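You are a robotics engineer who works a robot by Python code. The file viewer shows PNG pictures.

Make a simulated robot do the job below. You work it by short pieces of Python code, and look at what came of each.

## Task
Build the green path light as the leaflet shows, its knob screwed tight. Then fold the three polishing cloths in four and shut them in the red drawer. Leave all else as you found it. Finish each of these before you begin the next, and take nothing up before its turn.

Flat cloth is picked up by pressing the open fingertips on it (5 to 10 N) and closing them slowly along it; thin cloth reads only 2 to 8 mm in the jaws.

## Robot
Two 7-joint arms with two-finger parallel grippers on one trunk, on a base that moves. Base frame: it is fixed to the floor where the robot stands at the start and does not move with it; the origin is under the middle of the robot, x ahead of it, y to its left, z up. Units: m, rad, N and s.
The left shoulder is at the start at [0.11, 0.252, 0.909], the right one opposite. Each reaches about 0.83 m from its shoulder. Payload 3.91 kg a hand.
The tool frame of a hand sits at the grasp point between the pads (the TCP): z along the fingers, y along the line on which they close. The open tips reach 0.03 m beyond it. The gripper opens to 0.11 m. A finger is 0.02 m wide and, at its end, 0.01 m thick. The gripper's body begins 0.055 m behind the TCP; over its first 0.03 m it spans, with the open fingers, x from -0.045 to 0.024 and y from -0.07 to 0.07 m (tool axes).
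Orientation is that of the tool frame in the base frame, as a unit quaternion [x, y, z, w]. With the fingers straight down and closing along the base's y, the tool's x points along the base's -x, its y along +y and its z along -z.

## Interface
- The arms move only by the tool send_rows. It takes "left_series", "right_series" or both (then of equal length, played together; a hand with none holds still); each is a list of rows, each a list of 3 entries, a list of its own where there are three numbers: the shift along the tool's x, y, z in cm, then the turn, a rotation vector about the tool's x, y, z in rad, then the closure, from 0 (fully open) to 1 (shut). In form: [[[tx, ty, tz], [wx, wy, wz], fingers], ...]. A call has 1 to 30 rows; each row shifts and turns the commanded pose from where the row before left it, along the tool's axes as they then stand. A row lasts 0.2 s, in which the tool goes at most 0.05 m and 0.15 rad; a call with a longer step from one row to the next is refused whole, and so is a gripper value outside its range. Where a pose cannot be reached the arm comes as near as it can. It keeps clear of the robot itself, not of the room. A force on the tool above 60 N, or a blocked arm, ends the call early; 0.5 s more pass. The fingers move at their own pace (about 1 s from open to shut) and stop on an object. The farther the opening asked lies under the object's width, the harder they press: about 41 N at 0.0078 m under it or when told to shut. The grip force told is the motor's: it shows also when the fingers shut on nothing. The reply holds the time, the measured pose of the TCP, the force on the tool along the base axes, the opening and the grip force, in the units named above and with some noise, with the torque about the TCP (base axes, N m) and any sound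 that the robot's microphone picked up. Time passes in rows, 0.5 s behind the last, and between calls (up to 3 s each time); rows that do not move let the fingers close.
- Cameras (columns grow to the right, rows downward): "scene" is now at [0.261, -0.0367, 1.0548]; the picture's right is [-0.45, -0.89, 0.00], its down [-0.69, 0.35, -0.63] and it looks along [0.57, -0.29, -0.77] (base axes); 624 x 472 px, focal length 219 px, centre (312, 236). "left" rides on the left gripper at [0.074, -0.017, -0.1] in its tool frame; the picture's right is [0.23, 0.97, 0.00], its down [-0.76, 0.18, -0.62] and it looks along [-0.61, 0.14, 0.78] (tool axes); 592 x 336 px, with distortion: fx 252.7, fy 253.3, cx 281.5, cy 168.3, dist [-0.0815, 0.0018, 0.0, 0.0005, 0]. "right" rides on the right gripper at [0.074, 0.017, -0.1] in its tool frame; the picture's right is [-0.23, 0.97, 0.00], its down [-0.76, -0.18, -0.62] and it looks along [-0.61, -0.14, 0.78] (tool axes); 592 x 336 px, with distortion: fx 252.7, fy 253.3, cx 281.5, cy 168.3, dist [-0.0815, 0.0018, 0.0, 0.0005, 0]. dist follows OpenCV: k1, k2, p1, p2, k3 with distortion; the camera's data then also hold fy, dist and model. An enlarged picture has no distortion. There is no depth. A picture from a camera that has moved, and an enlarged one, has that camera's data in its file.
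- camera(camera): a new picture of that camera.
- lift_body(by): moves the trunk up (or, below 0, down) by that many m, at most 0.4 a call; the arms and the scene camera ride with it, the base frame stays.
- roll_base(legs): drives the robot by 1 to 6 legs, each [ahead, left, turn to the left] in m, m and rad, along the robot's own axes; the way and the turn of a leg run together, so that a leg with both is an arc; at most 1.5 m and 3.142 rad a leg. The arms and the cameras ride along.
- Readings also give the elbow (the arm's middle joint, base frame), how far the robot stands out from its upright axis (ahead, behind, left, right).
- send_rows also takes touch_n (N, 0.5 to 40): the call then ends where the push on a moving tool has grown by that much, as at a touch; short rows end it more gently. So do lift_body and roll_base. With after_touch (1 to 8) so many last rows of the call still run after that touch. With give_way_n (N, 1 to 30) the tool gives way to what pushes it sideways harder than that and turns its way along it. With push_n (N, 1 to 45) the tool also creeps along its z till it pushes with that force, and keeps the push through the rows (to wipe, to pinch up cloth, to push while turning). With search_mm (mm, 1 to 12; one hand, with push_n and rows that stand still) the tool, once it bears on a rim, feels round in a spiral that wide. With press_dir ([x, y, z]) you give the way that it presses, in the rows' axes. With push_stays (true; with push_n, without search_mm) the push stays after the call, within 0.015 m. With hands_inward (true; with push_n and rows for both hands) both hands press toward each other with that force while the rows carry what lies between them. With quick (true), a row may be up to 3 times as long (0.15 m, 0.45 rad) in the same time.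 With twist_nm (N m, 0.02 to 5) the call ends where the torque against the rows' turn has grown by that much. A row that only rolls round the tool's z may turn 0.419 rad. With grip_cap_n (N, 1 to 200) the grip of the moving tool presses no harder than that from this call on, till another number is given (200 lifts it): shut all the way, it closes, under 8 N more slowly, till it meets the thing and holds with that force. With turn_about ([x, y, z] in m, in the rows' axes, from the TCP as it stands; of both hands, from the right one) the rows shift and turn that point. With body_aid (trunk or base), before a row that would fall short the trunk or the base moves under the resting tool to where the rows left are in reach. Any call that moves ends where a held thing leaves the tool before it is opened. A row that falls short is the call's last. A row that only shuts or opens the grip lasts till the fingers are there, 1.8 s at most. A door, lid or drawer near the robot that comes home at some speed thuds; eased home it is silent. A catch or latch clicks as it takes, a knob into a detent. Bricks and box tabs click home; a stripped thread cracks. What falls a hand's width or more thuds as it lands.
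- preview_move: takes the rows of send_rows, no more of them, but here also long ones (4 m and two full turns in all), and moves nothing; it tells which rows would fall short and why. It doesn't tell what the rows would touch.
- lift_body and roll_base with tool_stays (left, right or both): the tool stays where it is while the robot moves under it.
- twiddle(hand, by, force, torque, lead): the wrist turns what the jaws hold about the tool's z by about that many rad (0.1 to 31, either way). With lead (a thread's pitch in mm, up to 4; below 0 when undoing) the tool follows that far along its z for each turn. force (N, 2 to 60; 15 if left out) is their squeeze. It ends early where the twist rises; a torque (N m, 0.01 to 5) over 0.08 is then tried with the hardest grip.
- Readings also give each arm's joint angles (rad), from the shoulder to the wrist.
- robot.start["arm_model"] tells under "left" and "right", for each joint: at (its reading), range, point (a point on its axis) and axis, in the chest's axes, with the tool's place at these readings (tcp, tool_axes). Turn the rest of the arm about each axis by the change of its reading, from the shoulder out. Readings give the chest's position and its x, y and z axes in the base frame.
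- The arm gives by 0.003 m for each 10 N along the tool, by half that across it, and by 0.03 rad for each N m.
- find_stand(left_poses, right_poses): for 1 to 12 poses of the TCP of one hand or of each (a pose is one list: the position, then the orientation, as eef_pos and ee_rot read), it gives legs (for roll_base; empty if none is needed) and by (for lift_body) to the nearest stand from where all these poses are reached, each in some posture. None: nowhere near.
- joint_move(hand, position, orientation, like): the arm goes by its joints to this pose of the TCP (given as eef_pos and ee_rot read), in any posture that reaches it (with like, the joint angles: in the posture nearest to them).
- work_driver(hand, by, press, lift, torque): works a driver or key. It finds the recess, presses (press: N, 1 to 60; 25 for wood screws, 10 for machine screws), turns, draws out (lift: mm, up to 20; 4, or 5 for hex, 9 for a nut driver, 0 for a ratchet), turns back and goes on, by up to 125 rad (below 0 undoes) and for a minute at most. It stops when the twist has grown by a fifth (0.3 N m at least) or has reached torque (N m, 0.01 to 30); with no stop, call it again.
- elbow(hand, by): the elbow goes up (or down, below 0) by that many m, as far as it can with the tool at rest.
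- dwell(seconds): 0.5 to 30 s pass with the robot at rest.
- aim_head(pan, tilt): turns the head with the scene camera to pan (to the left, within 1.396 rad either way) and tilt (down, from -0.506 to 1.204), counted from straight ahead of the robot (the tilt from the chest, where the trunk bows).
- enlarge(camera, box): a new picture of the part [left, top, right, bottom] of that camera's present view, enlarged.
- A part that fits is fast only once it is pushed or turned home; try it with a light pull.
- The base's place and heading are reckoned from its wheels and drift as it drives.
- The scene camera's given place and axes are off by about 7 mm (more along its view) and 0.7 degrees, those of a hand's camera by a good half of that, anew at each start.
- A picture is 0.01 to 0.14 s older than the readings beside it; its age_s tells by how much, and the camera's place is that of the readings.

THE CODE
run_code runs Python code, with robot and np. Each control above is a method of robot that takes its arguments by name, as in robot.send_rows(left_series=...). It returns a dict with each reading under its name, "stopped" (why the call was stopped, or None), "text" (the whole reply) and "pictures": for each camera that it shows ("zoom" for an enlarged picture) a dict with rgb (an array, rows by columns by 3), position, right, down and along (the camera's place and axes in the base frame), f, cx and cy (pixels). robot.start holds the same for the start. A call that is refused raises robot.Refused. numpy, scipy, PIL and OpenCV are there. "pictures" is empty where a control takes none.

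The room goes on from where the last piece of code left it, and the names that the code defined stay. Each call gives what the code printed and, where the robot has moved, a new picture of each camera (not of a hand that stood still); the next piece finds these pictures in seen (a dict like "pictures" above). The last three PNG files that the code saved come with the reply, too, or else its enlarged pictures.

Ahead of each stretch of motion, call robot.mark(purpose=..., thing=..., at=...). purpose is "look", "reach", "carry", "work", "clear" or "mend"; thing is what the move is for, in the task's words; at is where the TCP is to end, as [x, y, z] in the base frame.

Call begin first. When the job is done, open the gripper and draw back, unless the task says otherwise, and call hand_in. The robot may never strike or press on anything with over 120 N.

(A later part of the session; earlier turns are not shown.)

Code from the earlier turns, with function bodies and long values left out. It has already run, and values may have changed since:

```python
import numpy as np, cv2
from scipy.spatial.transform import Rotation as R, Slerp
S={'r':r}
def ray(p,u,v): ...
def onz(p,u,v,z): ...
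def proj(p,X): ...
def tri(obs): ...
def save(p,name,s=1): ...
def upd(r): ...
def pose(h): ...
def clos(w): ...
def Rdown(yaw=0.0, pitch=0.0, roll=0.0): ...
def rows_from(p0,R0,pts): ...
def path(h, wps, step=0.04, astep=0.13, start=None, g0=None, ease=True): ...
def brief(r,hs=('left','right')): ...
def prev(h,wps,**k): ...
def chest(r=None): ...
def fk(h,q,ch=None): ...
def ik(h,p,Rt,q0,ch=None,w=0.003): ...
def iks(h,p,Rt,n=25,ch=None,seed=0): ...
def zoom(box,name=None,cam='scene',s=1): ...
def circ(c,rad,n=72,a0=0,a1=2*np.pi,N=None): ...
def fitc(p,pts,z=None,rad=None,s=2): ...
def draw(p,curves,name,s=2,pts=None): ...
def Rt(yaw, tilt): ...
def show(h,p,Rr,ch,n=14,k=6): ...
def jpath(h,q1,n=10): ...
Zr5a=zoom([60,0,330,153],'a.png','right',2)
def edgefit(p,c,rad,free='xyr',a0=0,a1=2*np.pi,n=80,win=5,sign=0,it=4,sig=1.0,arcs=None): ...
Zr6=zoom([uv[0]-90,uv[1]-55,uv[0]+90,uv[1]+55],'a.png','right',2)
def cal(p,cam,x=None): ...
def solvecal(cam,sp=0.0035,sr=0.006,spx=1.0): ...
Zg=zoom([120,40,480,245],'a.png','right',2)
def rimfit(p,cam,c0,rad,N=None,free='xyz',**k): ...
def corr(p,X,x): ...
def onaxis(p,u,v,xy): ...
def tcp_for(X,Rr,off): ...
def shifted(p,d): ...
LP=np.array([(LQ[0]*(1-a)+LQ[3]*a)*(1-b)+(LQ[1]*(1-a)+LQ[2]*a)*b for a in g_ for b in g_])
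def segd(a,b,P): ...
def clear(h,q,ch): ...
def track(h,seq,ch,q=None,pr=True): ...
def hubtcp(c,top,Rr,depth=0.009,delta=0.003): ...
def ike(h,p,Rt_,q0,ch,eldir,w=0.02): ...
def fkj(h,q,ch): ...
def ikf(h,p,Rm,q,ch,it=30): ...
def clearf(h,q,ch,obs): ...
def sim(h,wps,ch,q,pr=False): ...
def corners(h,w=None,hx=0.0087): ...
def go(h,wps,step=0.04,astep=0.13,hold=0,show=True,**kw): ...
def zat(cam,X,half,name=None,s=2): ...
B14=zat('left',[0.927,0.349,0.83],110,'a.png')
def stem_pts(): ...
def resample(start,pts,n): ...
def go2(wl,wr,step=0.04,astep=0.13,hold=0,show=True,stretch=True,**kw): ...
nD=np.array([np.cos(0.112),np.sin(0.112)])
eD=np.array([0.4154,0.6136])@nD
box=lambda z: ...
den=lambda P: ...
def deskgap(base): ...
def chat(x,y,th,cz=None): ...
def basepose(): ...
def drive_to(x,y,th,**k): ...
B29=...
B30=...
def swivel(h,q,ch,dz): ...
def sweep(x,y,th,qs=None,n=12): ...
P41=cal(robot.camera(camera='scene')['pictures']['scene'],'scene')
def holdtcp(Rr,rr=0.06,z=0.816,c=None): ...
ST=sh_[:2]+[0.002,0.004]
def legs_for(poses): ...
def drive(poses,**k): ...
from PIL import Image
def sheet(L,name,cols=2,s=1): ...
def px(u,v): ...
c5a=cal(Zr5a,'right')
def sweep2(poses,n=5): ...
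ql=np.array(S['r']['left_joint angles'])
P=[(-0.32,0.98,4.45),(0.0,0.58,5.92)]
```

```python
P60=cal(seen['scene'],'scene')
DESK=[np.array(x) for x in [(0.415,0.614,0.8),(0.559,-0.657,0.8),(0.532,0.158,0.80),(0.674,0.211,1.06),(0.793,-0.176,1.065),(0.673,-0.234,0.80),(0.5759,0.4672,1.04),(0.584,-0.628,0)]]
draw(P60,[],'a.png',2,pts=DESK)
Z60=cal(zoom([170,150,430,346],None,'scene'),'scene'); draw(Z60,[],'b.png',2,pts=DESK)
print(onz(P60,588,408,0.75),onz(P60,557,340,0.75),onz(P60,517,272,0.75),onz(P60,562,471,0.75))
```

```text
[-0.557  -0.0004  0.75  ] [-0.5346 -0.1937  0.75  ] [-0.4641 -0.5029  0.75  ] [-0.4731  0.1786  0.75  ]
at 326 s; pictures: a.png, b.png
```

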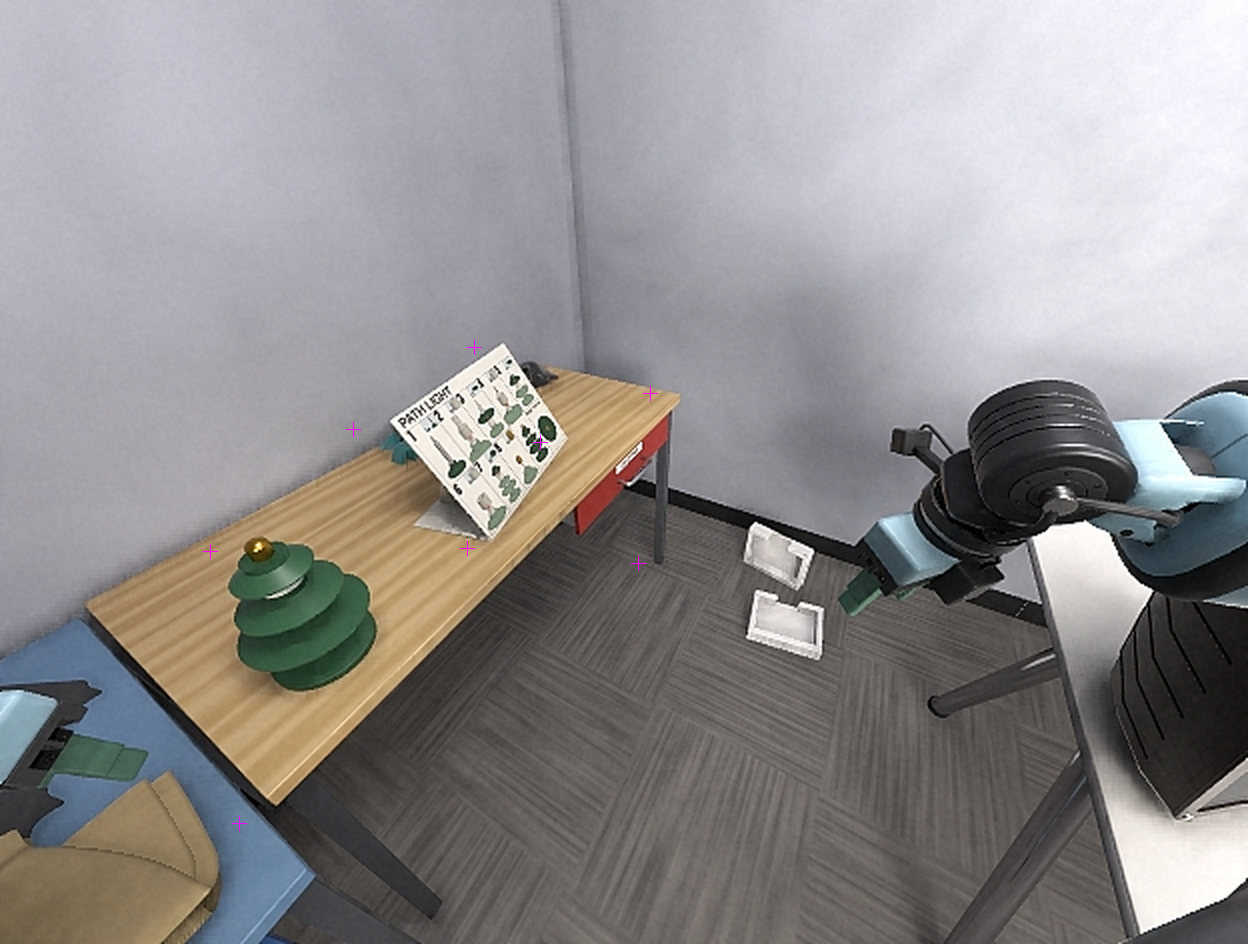

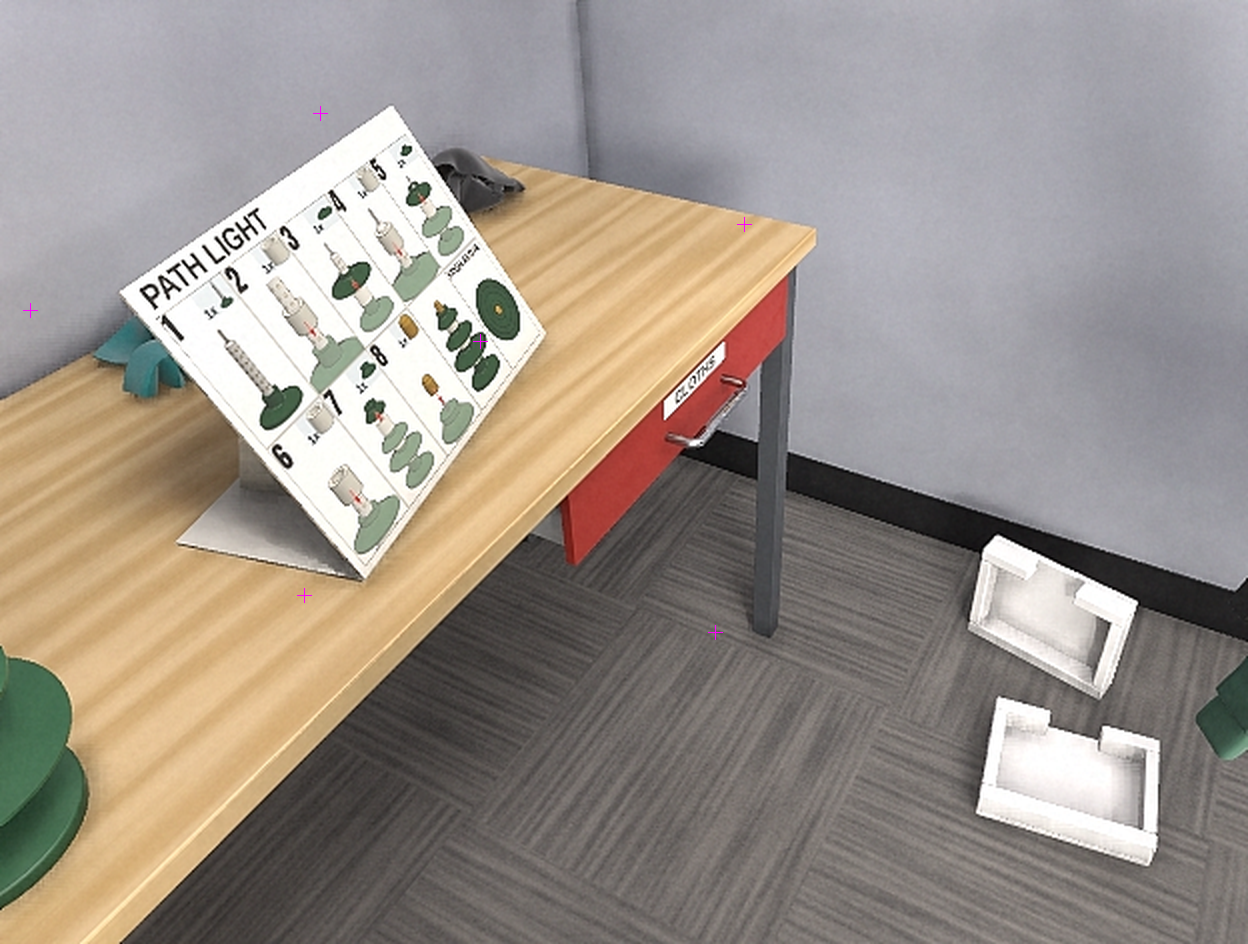

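```python
from scipy.optimize import least_squares
MAP=dict(FL=(0.415,0.614,0.8),FR=(0.559,-0.657,0.8),lBL=(0.532,0.158,0.80),lTL=(0.674,0.211,1.06),lTR=(0.793,-0.176,1.065),lBR=(0.673,-0.234,0.80),knob=(0.5759,0.4672,1.04),leg=(0.584,-0.628,0))
TW=np.zeros(3); LP0=LP.copy(); ST0=np.array(ST).copy(); nD0=nD.copy(); eD0=eD
def Wm(X,T=None):
    T=TW if T is None else T; X=np.array(X,float); return R.from_euler('z',T[2]).apply(X)+[T[0],T[1],0]
def Wb(x,y,th): p=Wm([x,y,0]); return (p[0],p[1],th+TW[2])
def setW(T):
    global TW,LP,ST,nD,eD
    TW=np.array(T); LP=Wm(LP0); ST=Wm([*ST0,0])[:2]; nD=R.from_euler('z',TW[2]).apply([*nD0,0])[:2]; eD=eD0+nD@TW[:2]
def reloc(obs):
    f=lambda T: np.concatenate([(proj(p,Wm(MAP[k],T))[0]-np.array(uv))/p['f']*np.linalg.norm(Wm(MAP[k],T)-p['position']) for p,k,uv in obs])
    s=least_squares(f,TW); print('T',s.x.round(4),'res mm',(f(s.x)*1000).round(0)); setW(s.x)
reloc([(P60,'FL',px(272,803)),(Z60,'FR',px(816,230)),(Z60,'lBL',px(362,578)),(Z60,'lTL',px(121,292)),(Z60,'lTR',px(392,105)),(Z60,'lBR',px(546,335)),(P60,'knob',px(258,541)),(Z60,'leg',px(765,635))])
Wi=lambda X: R.from_euler('z',-TW[2]).apply(np.array(X,float)-[TW[0],TW[1],0])
b=basepose(); print('base in map',Wi([b[0],b[1],0]),b[2]-TW[2])
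for n,(u,v) in dict(f1=(978,812),f2=(1150,862),f3=(1158,760),g1=(970,630),g2=(1103,696)).items(): print(n,Wi(onz(Z60,*px(u,v),0.0)).round(3))
print('teal',Wi(onz(Z60,*px(93,356),0.815)))
sweep2([Wb(0.0,0.62,-0.6)],3)
```

```text
T [-0.0468 -0.0071 -0.057 ] res mm [ 2. -2. -7. -4.  7.  6. -3.  3.  7.  2.  0.  2. -6. -7.  1.  2.]
base in map [-0.1371  0.6354  0.    ] -0.7292710507498055
f1 [ 0.131 -0.502  0.   ]
f2 [-0.107 -0.565  0.   ]
f3 [-0.07  -0.752  0.   ]
g1 [ 0.285 -0.848  0.   ]
g2 [ 0.041 -0.831  0.   ]
teal [1.0504 0.0946 0.815 ]
[-0.1   0.63 -0.74] gap 0.30  l [0.42 0.64 1.08] el [0.36 0.98] [0.31 0.52] r [-0.08  0.15  1.1 ] el [-0.42  0.14] [0.68 0.65]
[-0.06  0.62 -0.7 ] gap 0.26  l [0.46 0.65 1.08] el [0.39 0.99] [0.3  0.51] r [-0.01  0.14  1.1 ] el [-0.35  0.11] [0.63 0.59]
[-0.01  0.61 -0.66] gap 0.22  l [0.5  0.67 1.08] el [0.42 1.01] [0.3 0.5] r [0.06 0.14 1.1 ] el [-0.28  0.1 ] [0.58 0.53]
at 326 s; pictures: none, as the robot has not moved
```

```python
base=Wb(0.26,0.12,-0.45); ch1=chat(*base); b=basepose(); ch0=chat(*b)
def carry(X,Rr,chA,chB): # pose given with chest A -> same body-relative pose with chest B
    M=chB[1]@chA[1].T; return chB[0]+M@(np.array(X)-chA[0]),R.from_matrix(M)*Rr
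Rg=Rt(-0.64+TW[2],0.4); tip=Wm([0.972,0.106,0.803]); g=tip-Rg.apply([0,0,0.03])
pre=g+[-0.14,0.13,0.39]
p1,R1=carry(pre,Rg,ch1,ch0); print(p1)
ql=np.array(S['r']['left_joint angles'])
q1,o=sim('left',[(p1,R1,.5)],ch0,ql); print(q1.round(2),np.round(o,3),fkj('left',q1,ch0)[2][3])
q2,o=sim('left',[(g+[-0.02,0.02,0.14],Rg,.5),(g,Rg,.5)],ch1,q1); print(q2.round(2),np.round(o,3),'gap',deskgap(np.array(base)))
x=prev('left',[(p1,R1,0.5)])
```

```text
[0.4147 0.5602 1.2206]
[ 1.52  1.1  -0.84  1.96 -1.7   1.78  0.58] [0.    0.227 0.332 0.512] [0.3632 0.8852 1.2355]
[ 1.14  0.48 -1.12  0.87 -2.13  0.95  0.16] [0.    0.319 0.079 0.038] gap 0.03532283084020621
every row is in reach
at 326 s; pictures: scene
```

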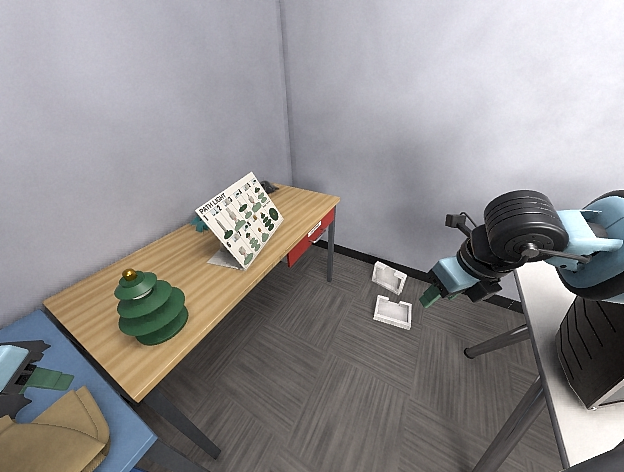

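```python
robot.mark(purpose='reach',thing='teal polishing cloth',at=[float(x) for x in g])
r=go('left',[(p1,R1,0.5)])
P=[Wb(0.06,0.52,-0.56),Wb(0.26,0.11,-0.47)]
sweep2(P,3)
if not r['bad']: r=drive(P)
```

```text
left p [0.4142 0.5602 1.2207] z [ 0.21  -0.323 -0.923] y [-0.832 -0.555  0.005] F [0.2, 0.4, -0.4] T [-0.07, 0.02, -0.04] w 0.0549 gf 0.1 el [0.3629, 0.8839, 1.2331]
  >> left joints allow a turn about the tool's z of: [3.491, -2.443]
  >> stops so far: 2
[-0.09  0.59 -0.73] gap 0.29  l [0.48 0.55 1.22] el [0.41 0.87] [0.35 0.47] r [-0.05  0.11  1.1 ] el [-0.4  0.1] [0.68 0.62]
[-0.02  0.55 -0.67] gap 0.23  l [0.54 0.54 1.22] el [0.46 0.85] [0.33 0.43] r [0.04 0.07 1.1 ] el [-0.3   0.04] [0.62 0.55]
[ 0.04  0.51 -0.62] gap 0.18  l [0.61 0.53 1.22] el [0.5  0.84] [0.32 0.41] r [0.13 0.04 1.1 ] el [-0.21 -0.02] [0.57 0.47]
[ 0.1   0.37 -0.59] gap 0.13  l [0.66 0.4  1.22] el [0.55 0.71] [0.25 0.3 ] r [ 0.2 -0.1  1.1] el [-0.14 -0.17] [0.62 0.44]
[ 0.16  0.23 -0.56] gap 0.09  l [0.72 0.28 1.22] el [0.6  0.58] [0.17 0.23] r [ 0.27 -0.24  1.1 ] el [-0.06 -0.31] [0.64 0.41]
[ 0.22  0.09 -0.53] gap 0.03  l [0.78 0.16 1.22] el [0.65 0.46] [0.14 0.21] r [ 0.35 -0.37  1.1 ] el [ 0.02 -0.46] [0.68 0.38]
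[[0.23, 0.03, 0.17], [0.38, -0.26, 0.09]]
STOPPED: stopped in leg 1: the robot was blocked (the scanner: something stands in an arm's way); the commanded pose is now the measured one
left p [0.4167 0.5601 1.2203] z [ 0.215 -0.323 -0.922] y [-0.829 -0.559  0.003] F [0.0, 0.2, 0.0] T [-0.03, 0.0, -0.02] w 0.0549 gf 0.0 el [0.3641, 0.884, 1.233]
right p [-0.1404  0.1586  1.0996] z [ 0.194 -0.167 -0.967] y [-0.654 -0.756 -0.   ] F [-0.3, 0.1, -0.2] T [-0.01, -0.05, 0.02] w 0.0501 gf 0.1 el [-0.4819, 0.1571, 1.2482]
  >> stops so far: 3
  >> stopped in leg 1: the robot was blocked (the scanner: something stands in an arm's way); the commanded pose is now the measured one
base [-0.1469, 0.633, -0.78] [-0.1462  0.6339 -0.7845] [0.5, 0.28, 0.62, 0.64]
at 330 s; pictures: scene, left
```

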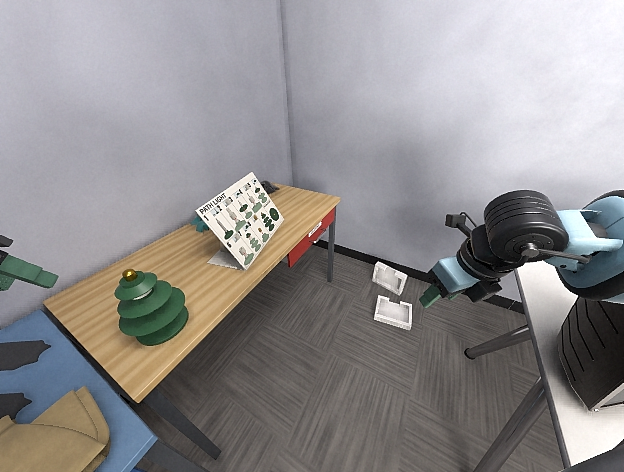

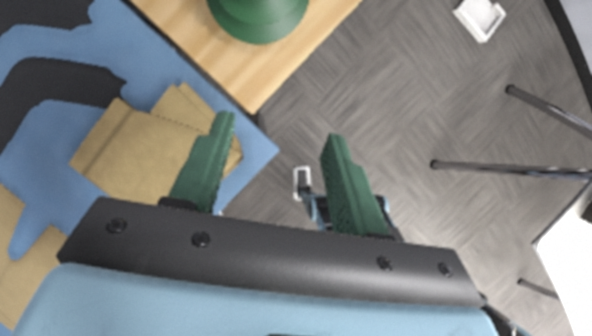

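```python
P=[(0.03,0.635,-0.68),Wb(0.26,0.11,-0.47)]
sweep2(P,4)
r=drive(P)
```

```text
[-0.1   0.63 -0.76] gap 0.30  l [0.46 0.57 1.22] el [0.4 0.9] [0.37 0.5 ] r [-0.08  0.16  1.1 ] el [-0.43  0.15] [0.69 0.65]
[-0.06  0.63 -0.73] gap 0.26  l [0.51 0.59 1.22] el [0.44 0.91] [0.37 0.49] r [-0.03  0.16  1.1 ] el [-0.37  0.14] [0.64 0.6 ]
[-0.01  0.63 -0.71] gap 0.22  l [0.55 0.6  1.22] el [0.48 0.92] [0.37 0.49] r [0.03 0.16 1.1 ] el [-0.31  0.13] [0.59 0.56]
[ 0.03  0.64 -0.68] gap 0.18  l [0.6  0.62 1.22] el [0.51 0.94] [0.37 0.49] r [0.09 0.16 1.1 ] el [-0.25  0.13] [0.54 0.51]
[ 0.07  0.5  -0.64] gap 0.15  l [0.64 0.5  1.22] el [0.54 0.82] [0.31 0.38] r [0.14 0.03 1.1 ] el [-0.2  -0.02] [0.57 0.46]
[ 0.11  0.36 -0.6 ] gap 0.12  l [0.68 0.39 1.22] el [0.57 0.7 ] [0.25 0.29] r [ 0.21 -0.11  1.1 ] el [-0.13 -0.17] [0.61 0.43]
[ 0.16  0.22 -0.57] gap 0.08  l [0.73 0.27 1.22] el [0.61 0.58] [0.17 0.23] r [ 0.27 -0.24  1.1 ] el [-0.06 -0.32] [0.63 0.41]
[ 0.22  0.09 -0.53] gap 0.03  l [0.78 0.16 1.22] el [0.65 0.46] [0.14 0.21] r [ 0.35 -0.37  1.1 ] el [ 0.02 -0.46] [0.68 0.38]
[[0.13, 0.12, 0.1], [0.47, -0.34, 0.15]]
STOPPED: stopped in leg 1: the robot was blocked (the scanner: something stands in an arm's way); the commanded pose is now the measured one
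left p [0.4255 0.5627 1.2202] z [ 0.215 -0.322 -0.922] y [-0.826 -0.563  0.004] F [0.1, 0.2, -0.1] T [-0.04, 0.0, -0.02] w 0.0549 gf 0.1 el [0.372, 0.8859, 1.2328]
right p [-0.1298  0.1586  1.0997] z [ 0.196 -0.168 -0.966] y [-0.652 -0.758 -0.   ] F [-0.4, 0.2, -0.2] T [-0.02, -0.07, 0.02] w 0.0501 gf 0.1 el [-0.472, 0.1558, 1.2482]
  >> stops so far: 4
  >> stopped in leg 1: the robot was blocked (the scanner: something stands in an arm's way); the commanded pose is now the measured one
base [-0.1365, 0.634, -0.781] [-0.1377  0.6341 -0.78  ] [0.5, 0.28, 0.62, 0.64]
at 332 s; pictures: scene, right, left
```

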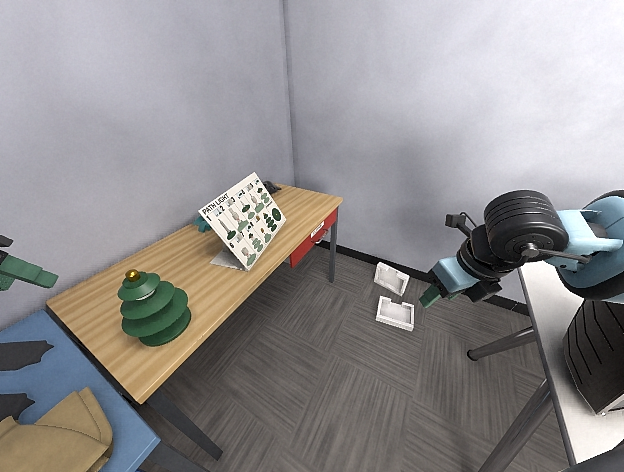

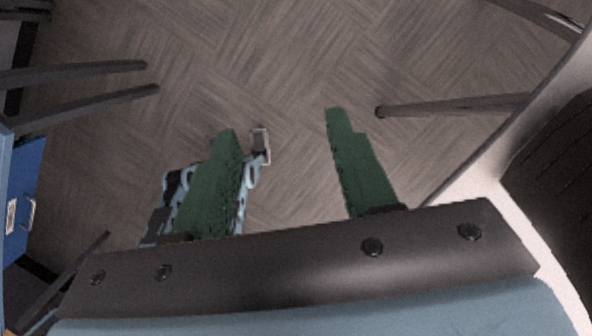

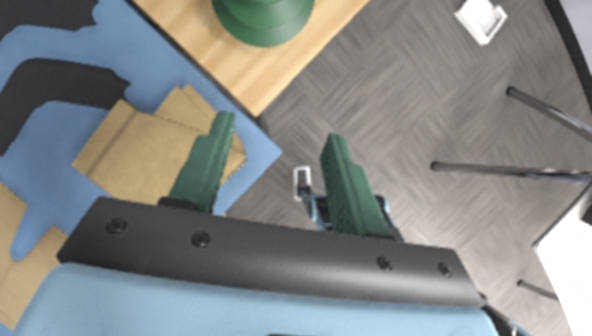

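```python
robot.mark(purpose='look',thing='what blocks the right arm',at=[float(x) for x in pose('right')[0]])
r=upd(robot.aim_head(pan=-1.2,tilt=0.62))
P61=cal(robot.camera(camera='scene')['pictures']['scene'],'scene'); save(P61,'a.png',2)
```

```text
at 334 s; pictures: scene, a.png
```

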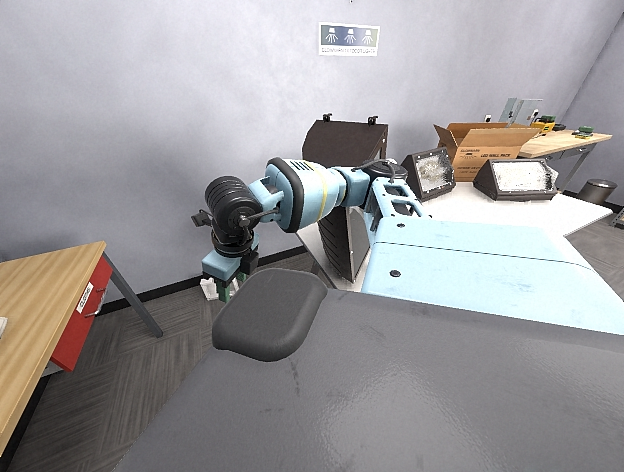

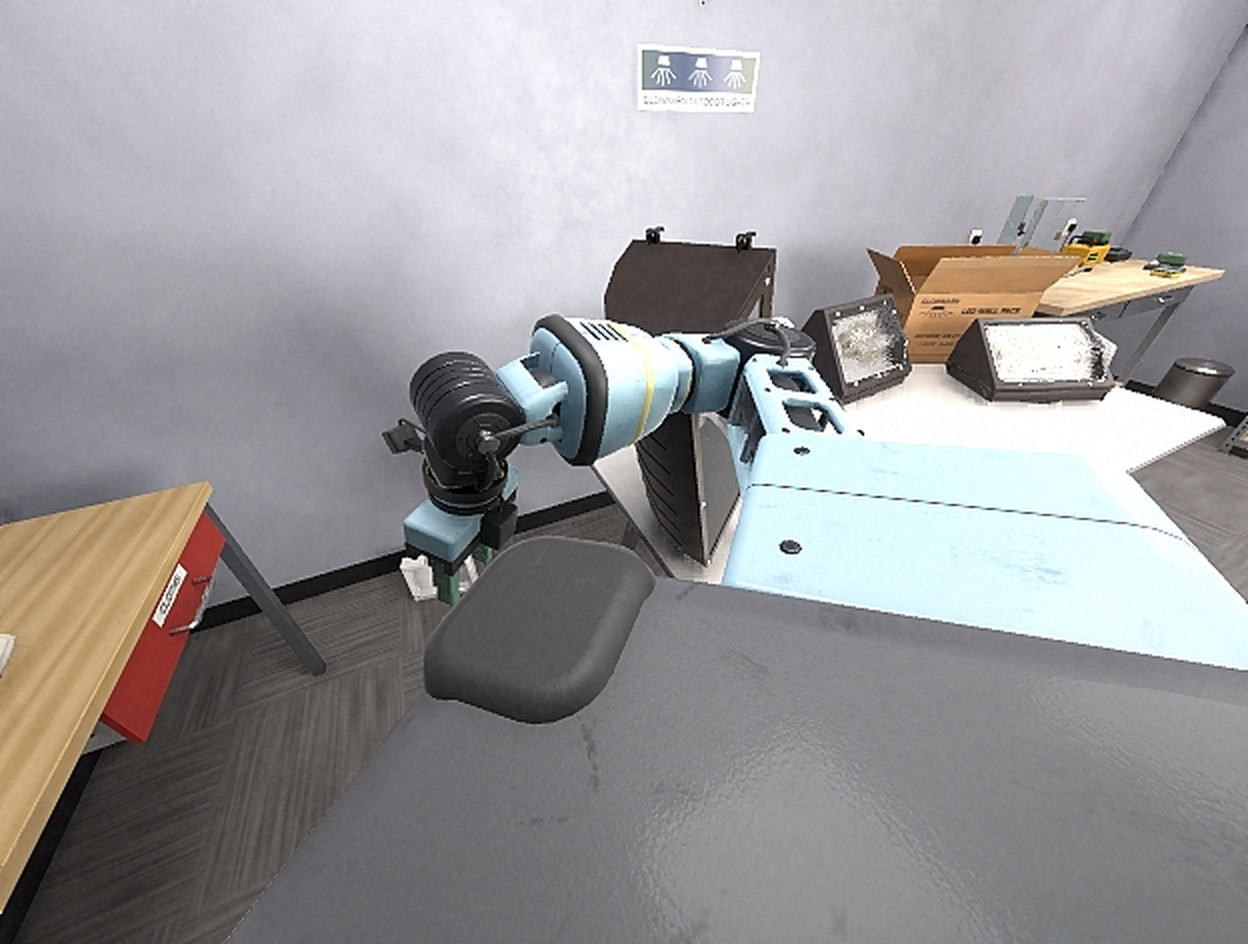

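```python
b=basepose(); ch0=chat(*b)
def rb(x,y,z,b=None):
    b=basepose() if b is None else b; return np.array([b[0],b[1],0])+R.from_euler('z',b[2]).apply([x,y,z])
print('lamp foot',onz(P61,*px(705,565),0.75))
LAMP=np.array([[-0.557,0.0,z] for z in np.linspace(0.8,1.3,6)])
qr=np.array(S['r']['right_joint angles'])
for t in [(0.36,-0.2,1.12,0.3,0.4),(0.40,-0.18,1.12,0.4,0.5),(0.42,-0.25,1.12,0.2,0.6),(0.38,-0.15,1.08,0.3,0.4)]:
    p=rb(*t[:3]); Rr=Rt(b[2]+t[3],t[4]); p0,R0=pose('right'); q=qr; ds=[]
    for pp,rr,_ in path('right',[(p,Rr,0.5)]):
        q,e,mg=ikf('right',pp,rr.as_matrix(),q,ch0); pts=fkj('right',q,ch0)[2]; ds.append(round(segd(pts[3],pts[5],LAMP),3))
    print(t,q.round(2),round(e,4),round(mg,2),pts[3].round(2),ds)
```

```text
lamp foot [-0.5478  0.0026  0.75  ]
(0.36, -0.2, 1.12, 0.3, 0.4) [ 1.66  1.   -1.32  2.42 -1.81  1.55  1.1 ] 0.0 0.09 [-0.35  0.11  1.24] [np.float64(0.187), np.float64(0.198), np.float64(0.217), np.float64(0.242)]
(0.4, -0.18, 1.12, 0.4, 0.5) [ 1.63  0.96 -1.33  2.33 -1.91  1.44  0.97] 0.0 0.18 [-0.33  0.11  1.24] [np.float64(0.186), np.float64(0.196), np.float64(0.211), np.float64(0.231), np.float64(0.254)]
(0.42, -0.25, 1.12, 0.2, 0.6) [ 1.6   1.15 -1.33  2.35 -2.03  1.37  1.01] 0.0 0.17 [-0.4   0.12  1.24] [np.float64(0.186), np.float64(0.194), np.float64(0.207)]
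(0.38, -0.15, 1.08, 0.3, 0.4) [ 1.59  0.82 -1.4   2.33 -1.97  1.54  1.19] 0.0 0.18 [-0.29  0.11  1.22] [np.float64(0.188), np.float64(0.203), np.float64(0.227), np.float64(0.259), np.float64(0.294)]
at 334 s; pictures: none, as the robot has not moved
```

```python
p=rb(0.38,-0.15,1.10); Rr=Rt(b[2]+0.3,0.4)
robot.mark(purpose='mend',thing='right elbow away from the wall lamp',at=[float(x) for x in p])
r=go('right',[(p,Rr,0.5)])
if not r['bad']:
    robot.mark(purpose='reach',thing='teal polishing cloth',at=[float(x) for x in g])
    r=upd(robot.aim_head(pan=0.15,tilt=0.62))
    P=[(0.03,0.56,-0.66),Wb(0.26,0.11,-0.47)]
    sweep2(P,3)
    r=drive(P)
```

```text
STOPPED: stopped in row 2 (right hand): the arm was blocked (forearm on something outside); the commanded pose is now the measured one
right p [-0.1202  0.1655  1.0998] z [ 0.211 -0.169 -0.963] y [-0.636 -0.772 -0.004] F [-0.2, -0.1, -0.2] T [0.01, -0.05, 0.02] w 0.0531 gf 0.0 el [-0.4622, 0.151, 1.246]
  >> right joints allow a turn about the tool's z of: [1.92, -3.84]
  >> the right forearm leant on something, up to 56 N
  >> stops so far: 5
  >> stopped in row 2 (right hand): the arm was blocked (forearm on something outside); the commanded pose is now the measured one
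at 335 s; pictures: scene, right
```

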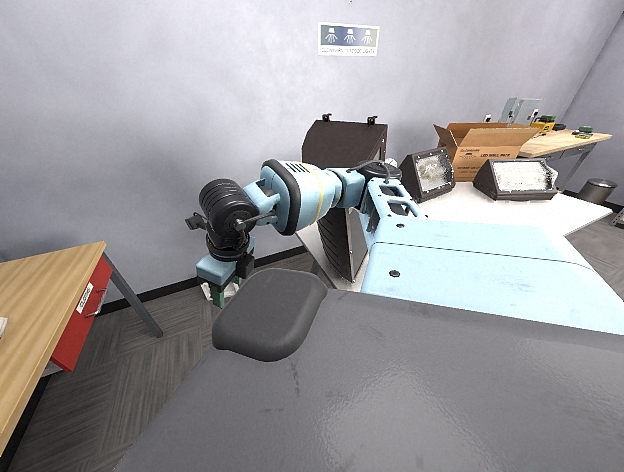

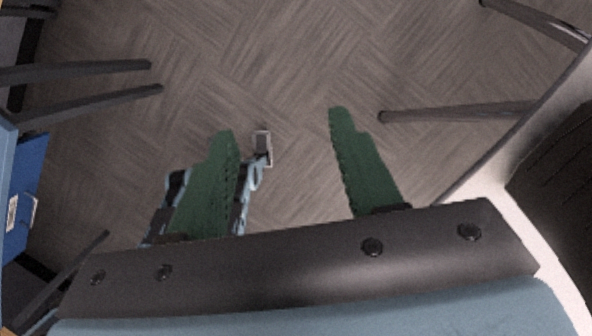

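```python
def inW(p,T=None):
    T=TW if T is None else T; q=dict(p); Rz=R.from_euler('z',T[2]); q['position']=Wm(p['position'],T)
    for k in ('right','down','along'): q[k]=Rz.apply(p[k])
    return q
c41=inW(cal(P41,'scene'))
P62=cal(robot.camera(camera='scene')['pictures']['scene'],'scene')
print('clip1',tri([(c41,*px(88,497)),(P62,*px(654,238))]))
print('clip2',tri([(c41,*px(240,456)),(P62,*px(744,244))]))
print('c1',tri([(c41,*px(28,517)),(P62,*px(633,241))]))
print('c2',tri([(c41,*px(270,451)),(P62,*px(777,249))]))
Z62=cal(zoom([270,100,440,300],'a.png','scene',2),'scene')
Image.fromarray(P41['rgb'][200:472,0:330]).resize((1320,1088),Image.LANCZOS).save('b.png')
print(S['r']['text'])
```

```text
clip1 (array([-0.5056, -0.1828,  1.3272]), [0.0035, 0.0035])
clip2 (array([-0.5943, -0.0675,  1.3271]), [0.0033, 0.0033])
c1 (array([-0.4835, -0.2149,  1.3221]), [0.002, 0.002])
c2 (array([-0.628, -0.035,  1.322]), [0.0038, 0.0038])
t: 334.8
left_eef_pos: [0.4242, 0.5635, 1.221]
left_ee_rot: [0.867, -0.458, 0.174, 0.094]
left_ft_force: [-0.1, 0.2, 0.1]
left_ft_torque: [-0.02, -0.01, -0.01]
left_width: 0.0549
left_gripper_force: 0.0
left_joint angles: [1.518, 1.093, -0.824, 1.955, -1.696, 1.789, 0.571]
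left_elbow: [0.372, 0.8859, 1.2328]
right_eef_pos: [-0.1202, 0.1655, 1.0998]
right_ee_rot: [0.932, -0.335, 0.129, 0.044]
right_ft_force: [-0.2, -0.1, -0.2]
right_ft_torque: [0.01, -0.05, 0.02]
right_width: 0.0531
right_gripper_force: 0.0
right_joint angles: [1.613, 1.363, -1.312, 2.391, -1.707, 1.515, 0.934]
right_elbow: [-0.4622, 0.151, 1.246]
right joints allow a turn about the tool's z of: [1.92, -3.84]
the right forearm leant on something, up to 56 N
trunk travel left (down, up): [-0.504, 0.01]
robot x, y, heading: [-0.1365, 0.634, -0.781]
stands out: [0.5, 0.28, 0.62, 0.64]
chest position: [-0.1442, 0.6401, 1.2544]
chest axes: [[0.7009, -0.6934, -0.167], [0.7033, 0.7109, 0.0003], [0.1185, -0.1177, 0.986]]
head pan, tilt: [-1.201, 0.618]
stops so far: 5
stopped in row 2 (right hand): the arm was blocked (forearm on something outside); the commanded pose is now the measured one
at 335 s; pictures: a.png, b.png
```

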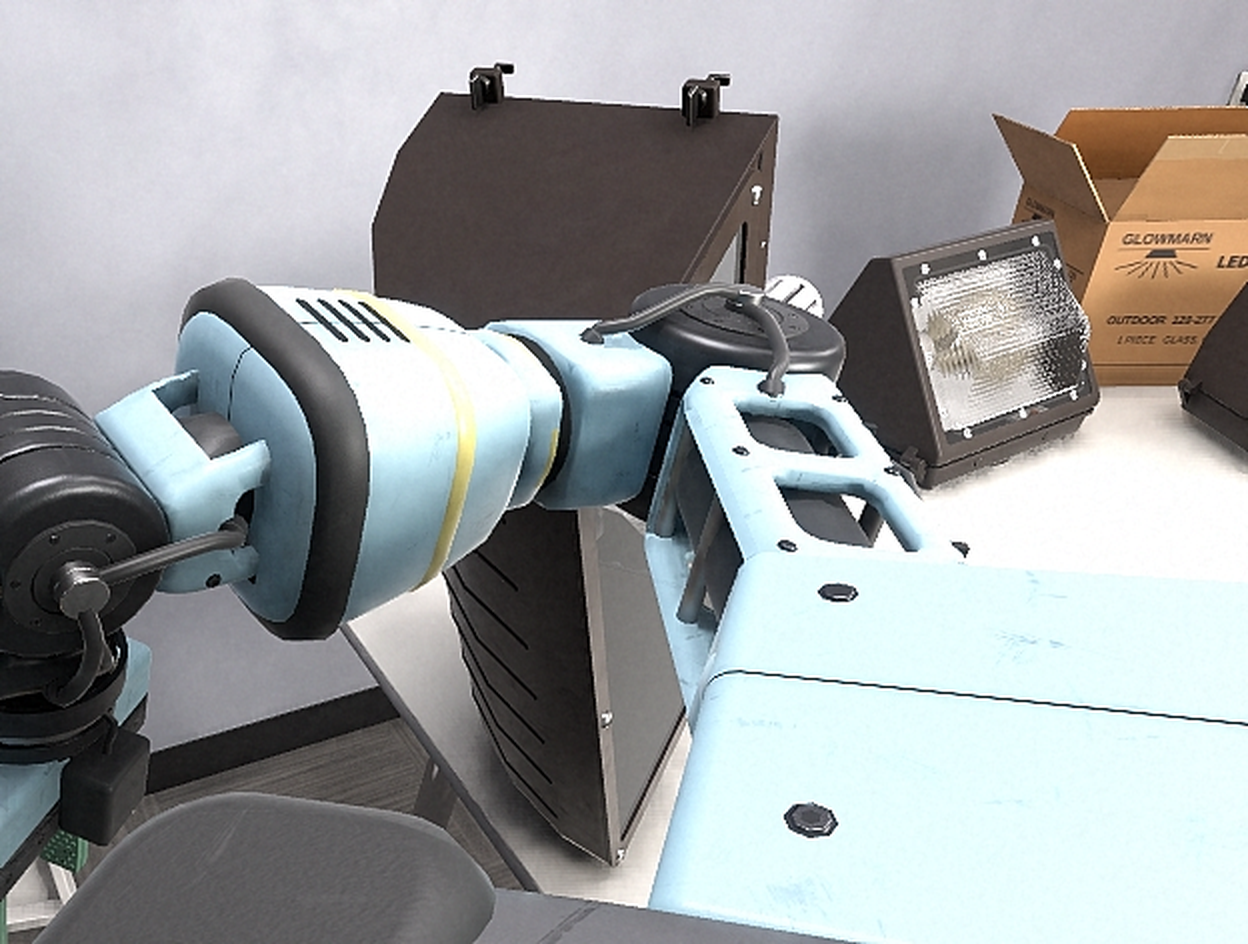

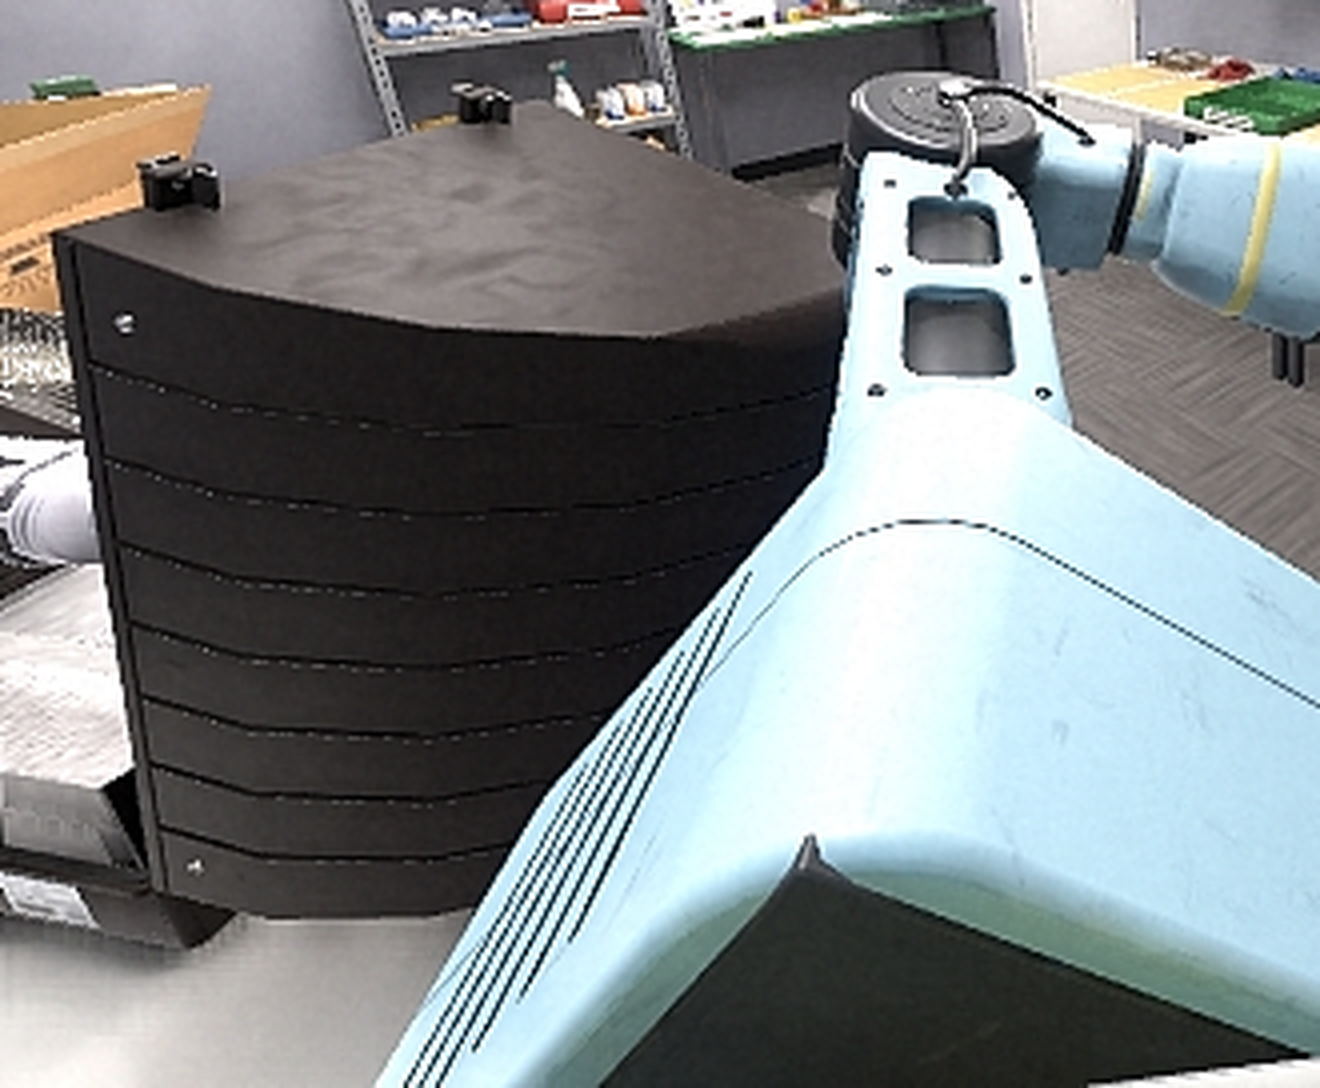

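```python
o,df=ray(Z62,*px(612,862)); 
l1=np.cross([612,862,1],[580,510,1]); l2=np.cross([777,115,1],[680,285,1]); c=np.cross(l1,l2); c=c[:2]/c[2]; print(c)
o,dt=ray(Z62,*px(*c))
for h in (0.75,0.8,0.85,0.9,0.95):
    F=o+df*(h-o[2])/df[2]; s=np.linalg.norm(F[:2]-o[:2])/np.linalg.norm(dt[:2]); Tt=o+dt*s
    print(h,F.round(3),Tt.round(3),[onz(Z62,*px(*uv),Tt[2]).round(2).tolist() for uv in [(777,115),(440,93),(372,225)]])
pts=fk('right',np.array(S['r']['right_joint angles']))[2]; print(pts.round(3))
print('foot',tri([(P60,*px(1178,818)),(Z62,*px(612,862))]))
a=P61['rgb'][100:300,270:440].astype(float); b_=P62['rgb'][100:300,270:440].astype(float)
Image.fromarray(np.clip(np.hstack([a,b_,np.abs(a-b_)*4]),0,255).astype(np.uint8)).resize((1530,600),Image.LANCZOS).save('a.png')
```

```text
[576.0994 467.0938]
0.75 [-0.548  0.005  0.75 ] [-0.5   -0.028  1.122] [[-1.51, -1.1, 1.12], [-1.1, -1.63, 1.12], [-0.6, -0.7, 1.12]]
0.8 [-0.52   0.042  0.8  ] [-0.476  0.012  1.145] [[-1.41, -0.98, 1.15], [-1.03, -1.47, 1.15], [-0.57, -0.61, 1.15]]
0.85 [-0.492  0.08   0.85 ] [-0.451  0.053  1.168] [[-1.32, -0.87, 1.17], [-0.96, -1.31, 1.17], [-0.54, -0.52, 1.17]]
0.9 [-0.464  0.118  0.9  ] [-0.426  0.093  1.19 ] [[-1.22, -0.75, 1.19], [-0.89, -1.16, 1.19], [-0.51, -0.43, 1.19]]
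0.95 [-0.435  0.156  0.95 ] [-0.402  0.133  1.213] [[-1.12, -0.63, 1.21], [-0.82, -1.0, 1.21], [-0.47, -0.34, 1.21]]
[[-0.258  0.497  1.251]
 [-0.307  0.447  1.251]
 [-0.362  0.363  1.248]
 [-0.463  0.151  1.246]
 [-0.361  0.147  1.26 ]
 [-0.16   0.198  1.283]
 [-0.148  0.188  1.23 ]]
foot (array([-0.5119,  0.0522,  0.8148]), [0.0012, 0.0012])
at 335 s; pictures: a.png
```

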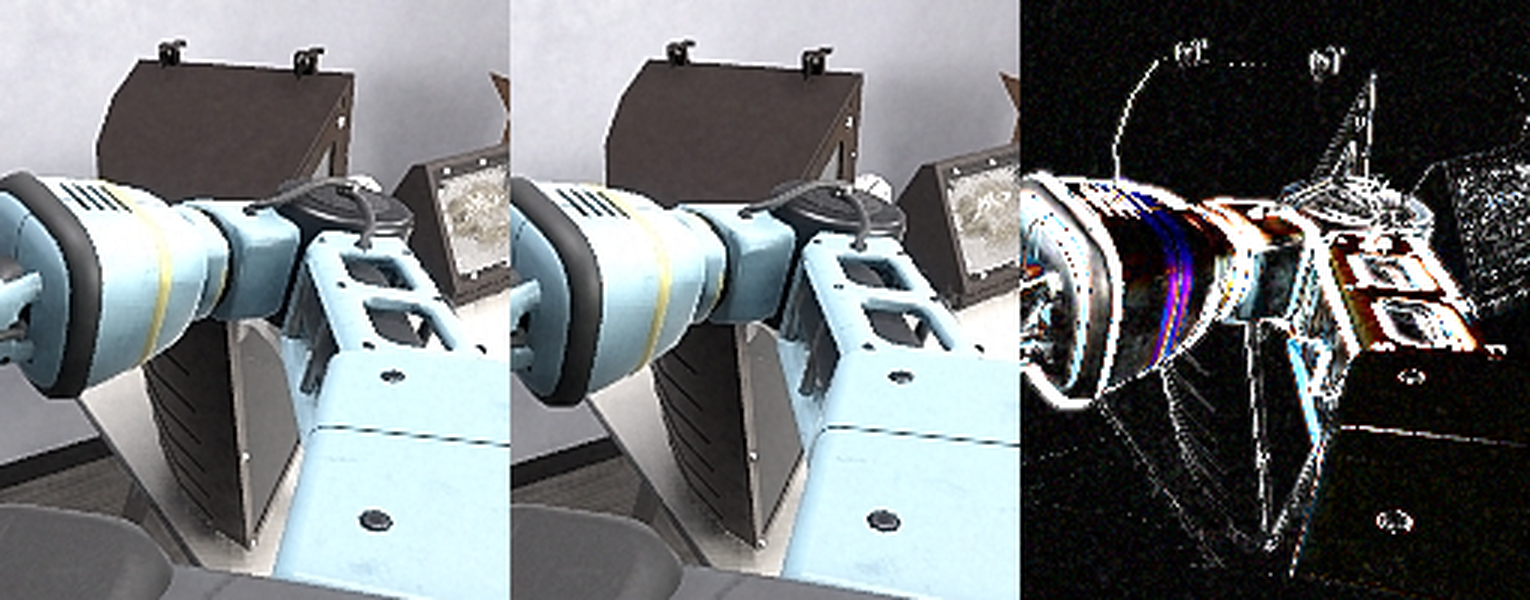

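```python
b=basepose()
robot.mark(purpose='mend',thing='right elbow away from the wall lamp',at=[float(x) for x in pose('right')[0]+[0,0.14,0]])
P=[(b[0]-0.01,b[1]+0.14,b[2])]
r=drive(P)
if not r['stopped']:
    P62b=robot.camera(camera='scene')['pictures']['scene']; save(P62b,'a.png',2); P62b=cal(P62b,'scene')
sweep2([(0.02,0.70,-0.55),Wb(0.26,0.11,-0.47)],4)
```

```text
[[-0.11, 0.09, 0.0]]
left p [0.4154 0.6991 1.2204] z [ 0.215 -0.323 -0.922] y [-0.828 -0.561  0.003] F [0.2, 0.2, 0.0] T [-0.03, 0.03, -0.02] w 0.0549 gf 0.1 el [0.3624, 1.023, 1.233]
right p [-0.1302  0.3027  1.0996] z [ 0.211 -0.169 -0.963] y [-0.639 -0.769 -0.005] F [-0.6, -0.5, -0.1] T [0.05, -0.09, 0.03] w 0.0531 gf 0.0 el [-0.4731, 0.29, 1.2461]
  >> the right forearm leant on something, up to 10 N
  >> stops so far: 5
base [-0.1482, 0.7728, -0.783] [-0.148   0.7717 -0.7823] [0.5, 0.28, 0.62, 0.64]
[-0.11  0.75 -0.72] gap 0.30  l [0.46 0.71 1.22] el [0.39 1.03] [0.45 0.61] r [-0.06  0.28  1.1 ] el [-0.4   0.25] [0.64 0.66]
[-0.07  0.73 -0.67] gap 0.27  l [0.5  0.72 1.22] el [0.41 1.04] [0.45 0.6 ] r [0.01 0.27 1.1 ] el [-0.33  0.21] [0.58 0.6 ]
[-0.02  0.71 -0.61] gap 0.23  l [0.54 0.74 1.22] el [0.44 1.05] [0.45 0.6 ] r [0.08 0.25 1.1 ] el [-0.26  0.18] [0.53 0.54]
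[ 0.02  0.7  -0.55] gap 0.20  l [0.58 0.76 1.22] el [0.46 1.06] [0.46 0.61] r [0.15 0.25 1.1 ] el [-0.19  0.16] [0.47 0.48]
[ 0.07  0.55 -0.54] gap 0.16  l [0.63 0.61 1.22] el [0.51 0.91] [0.36 0.46] r [0.2  0.09 1.1 ] el [-0.13  0.  ] [0.5  0.42]
[ 0.12  0.39 -0.54] gap 0.12  l [0.68 0.46 1.22] el [0.55 0.76] [0.28 0.34] r [ 0.25 -0.06  1.1 ] el [-0.08 -0.15] [0.56 0.39]
[ 0.17  0.24 -0.53] gap 0.08  l [0.73 0.31 1.22] el [0.6  0.61] [0.18 0.24] r [ 0.3  -0.21  1.1 ] el [-0.03 -0.31] [0.62 0.38]
[ 0.22  0.09 -0.53] gap 0.03  l [0.78 0.16 1.22] el [0.65 0.46] [0.14 0.21] r [ 0.36 -0.36  1.1 ] el [ 0.03 -0.46] [0.68 0.37]
at 337 s; pictures: scene, right, left, a.png
```

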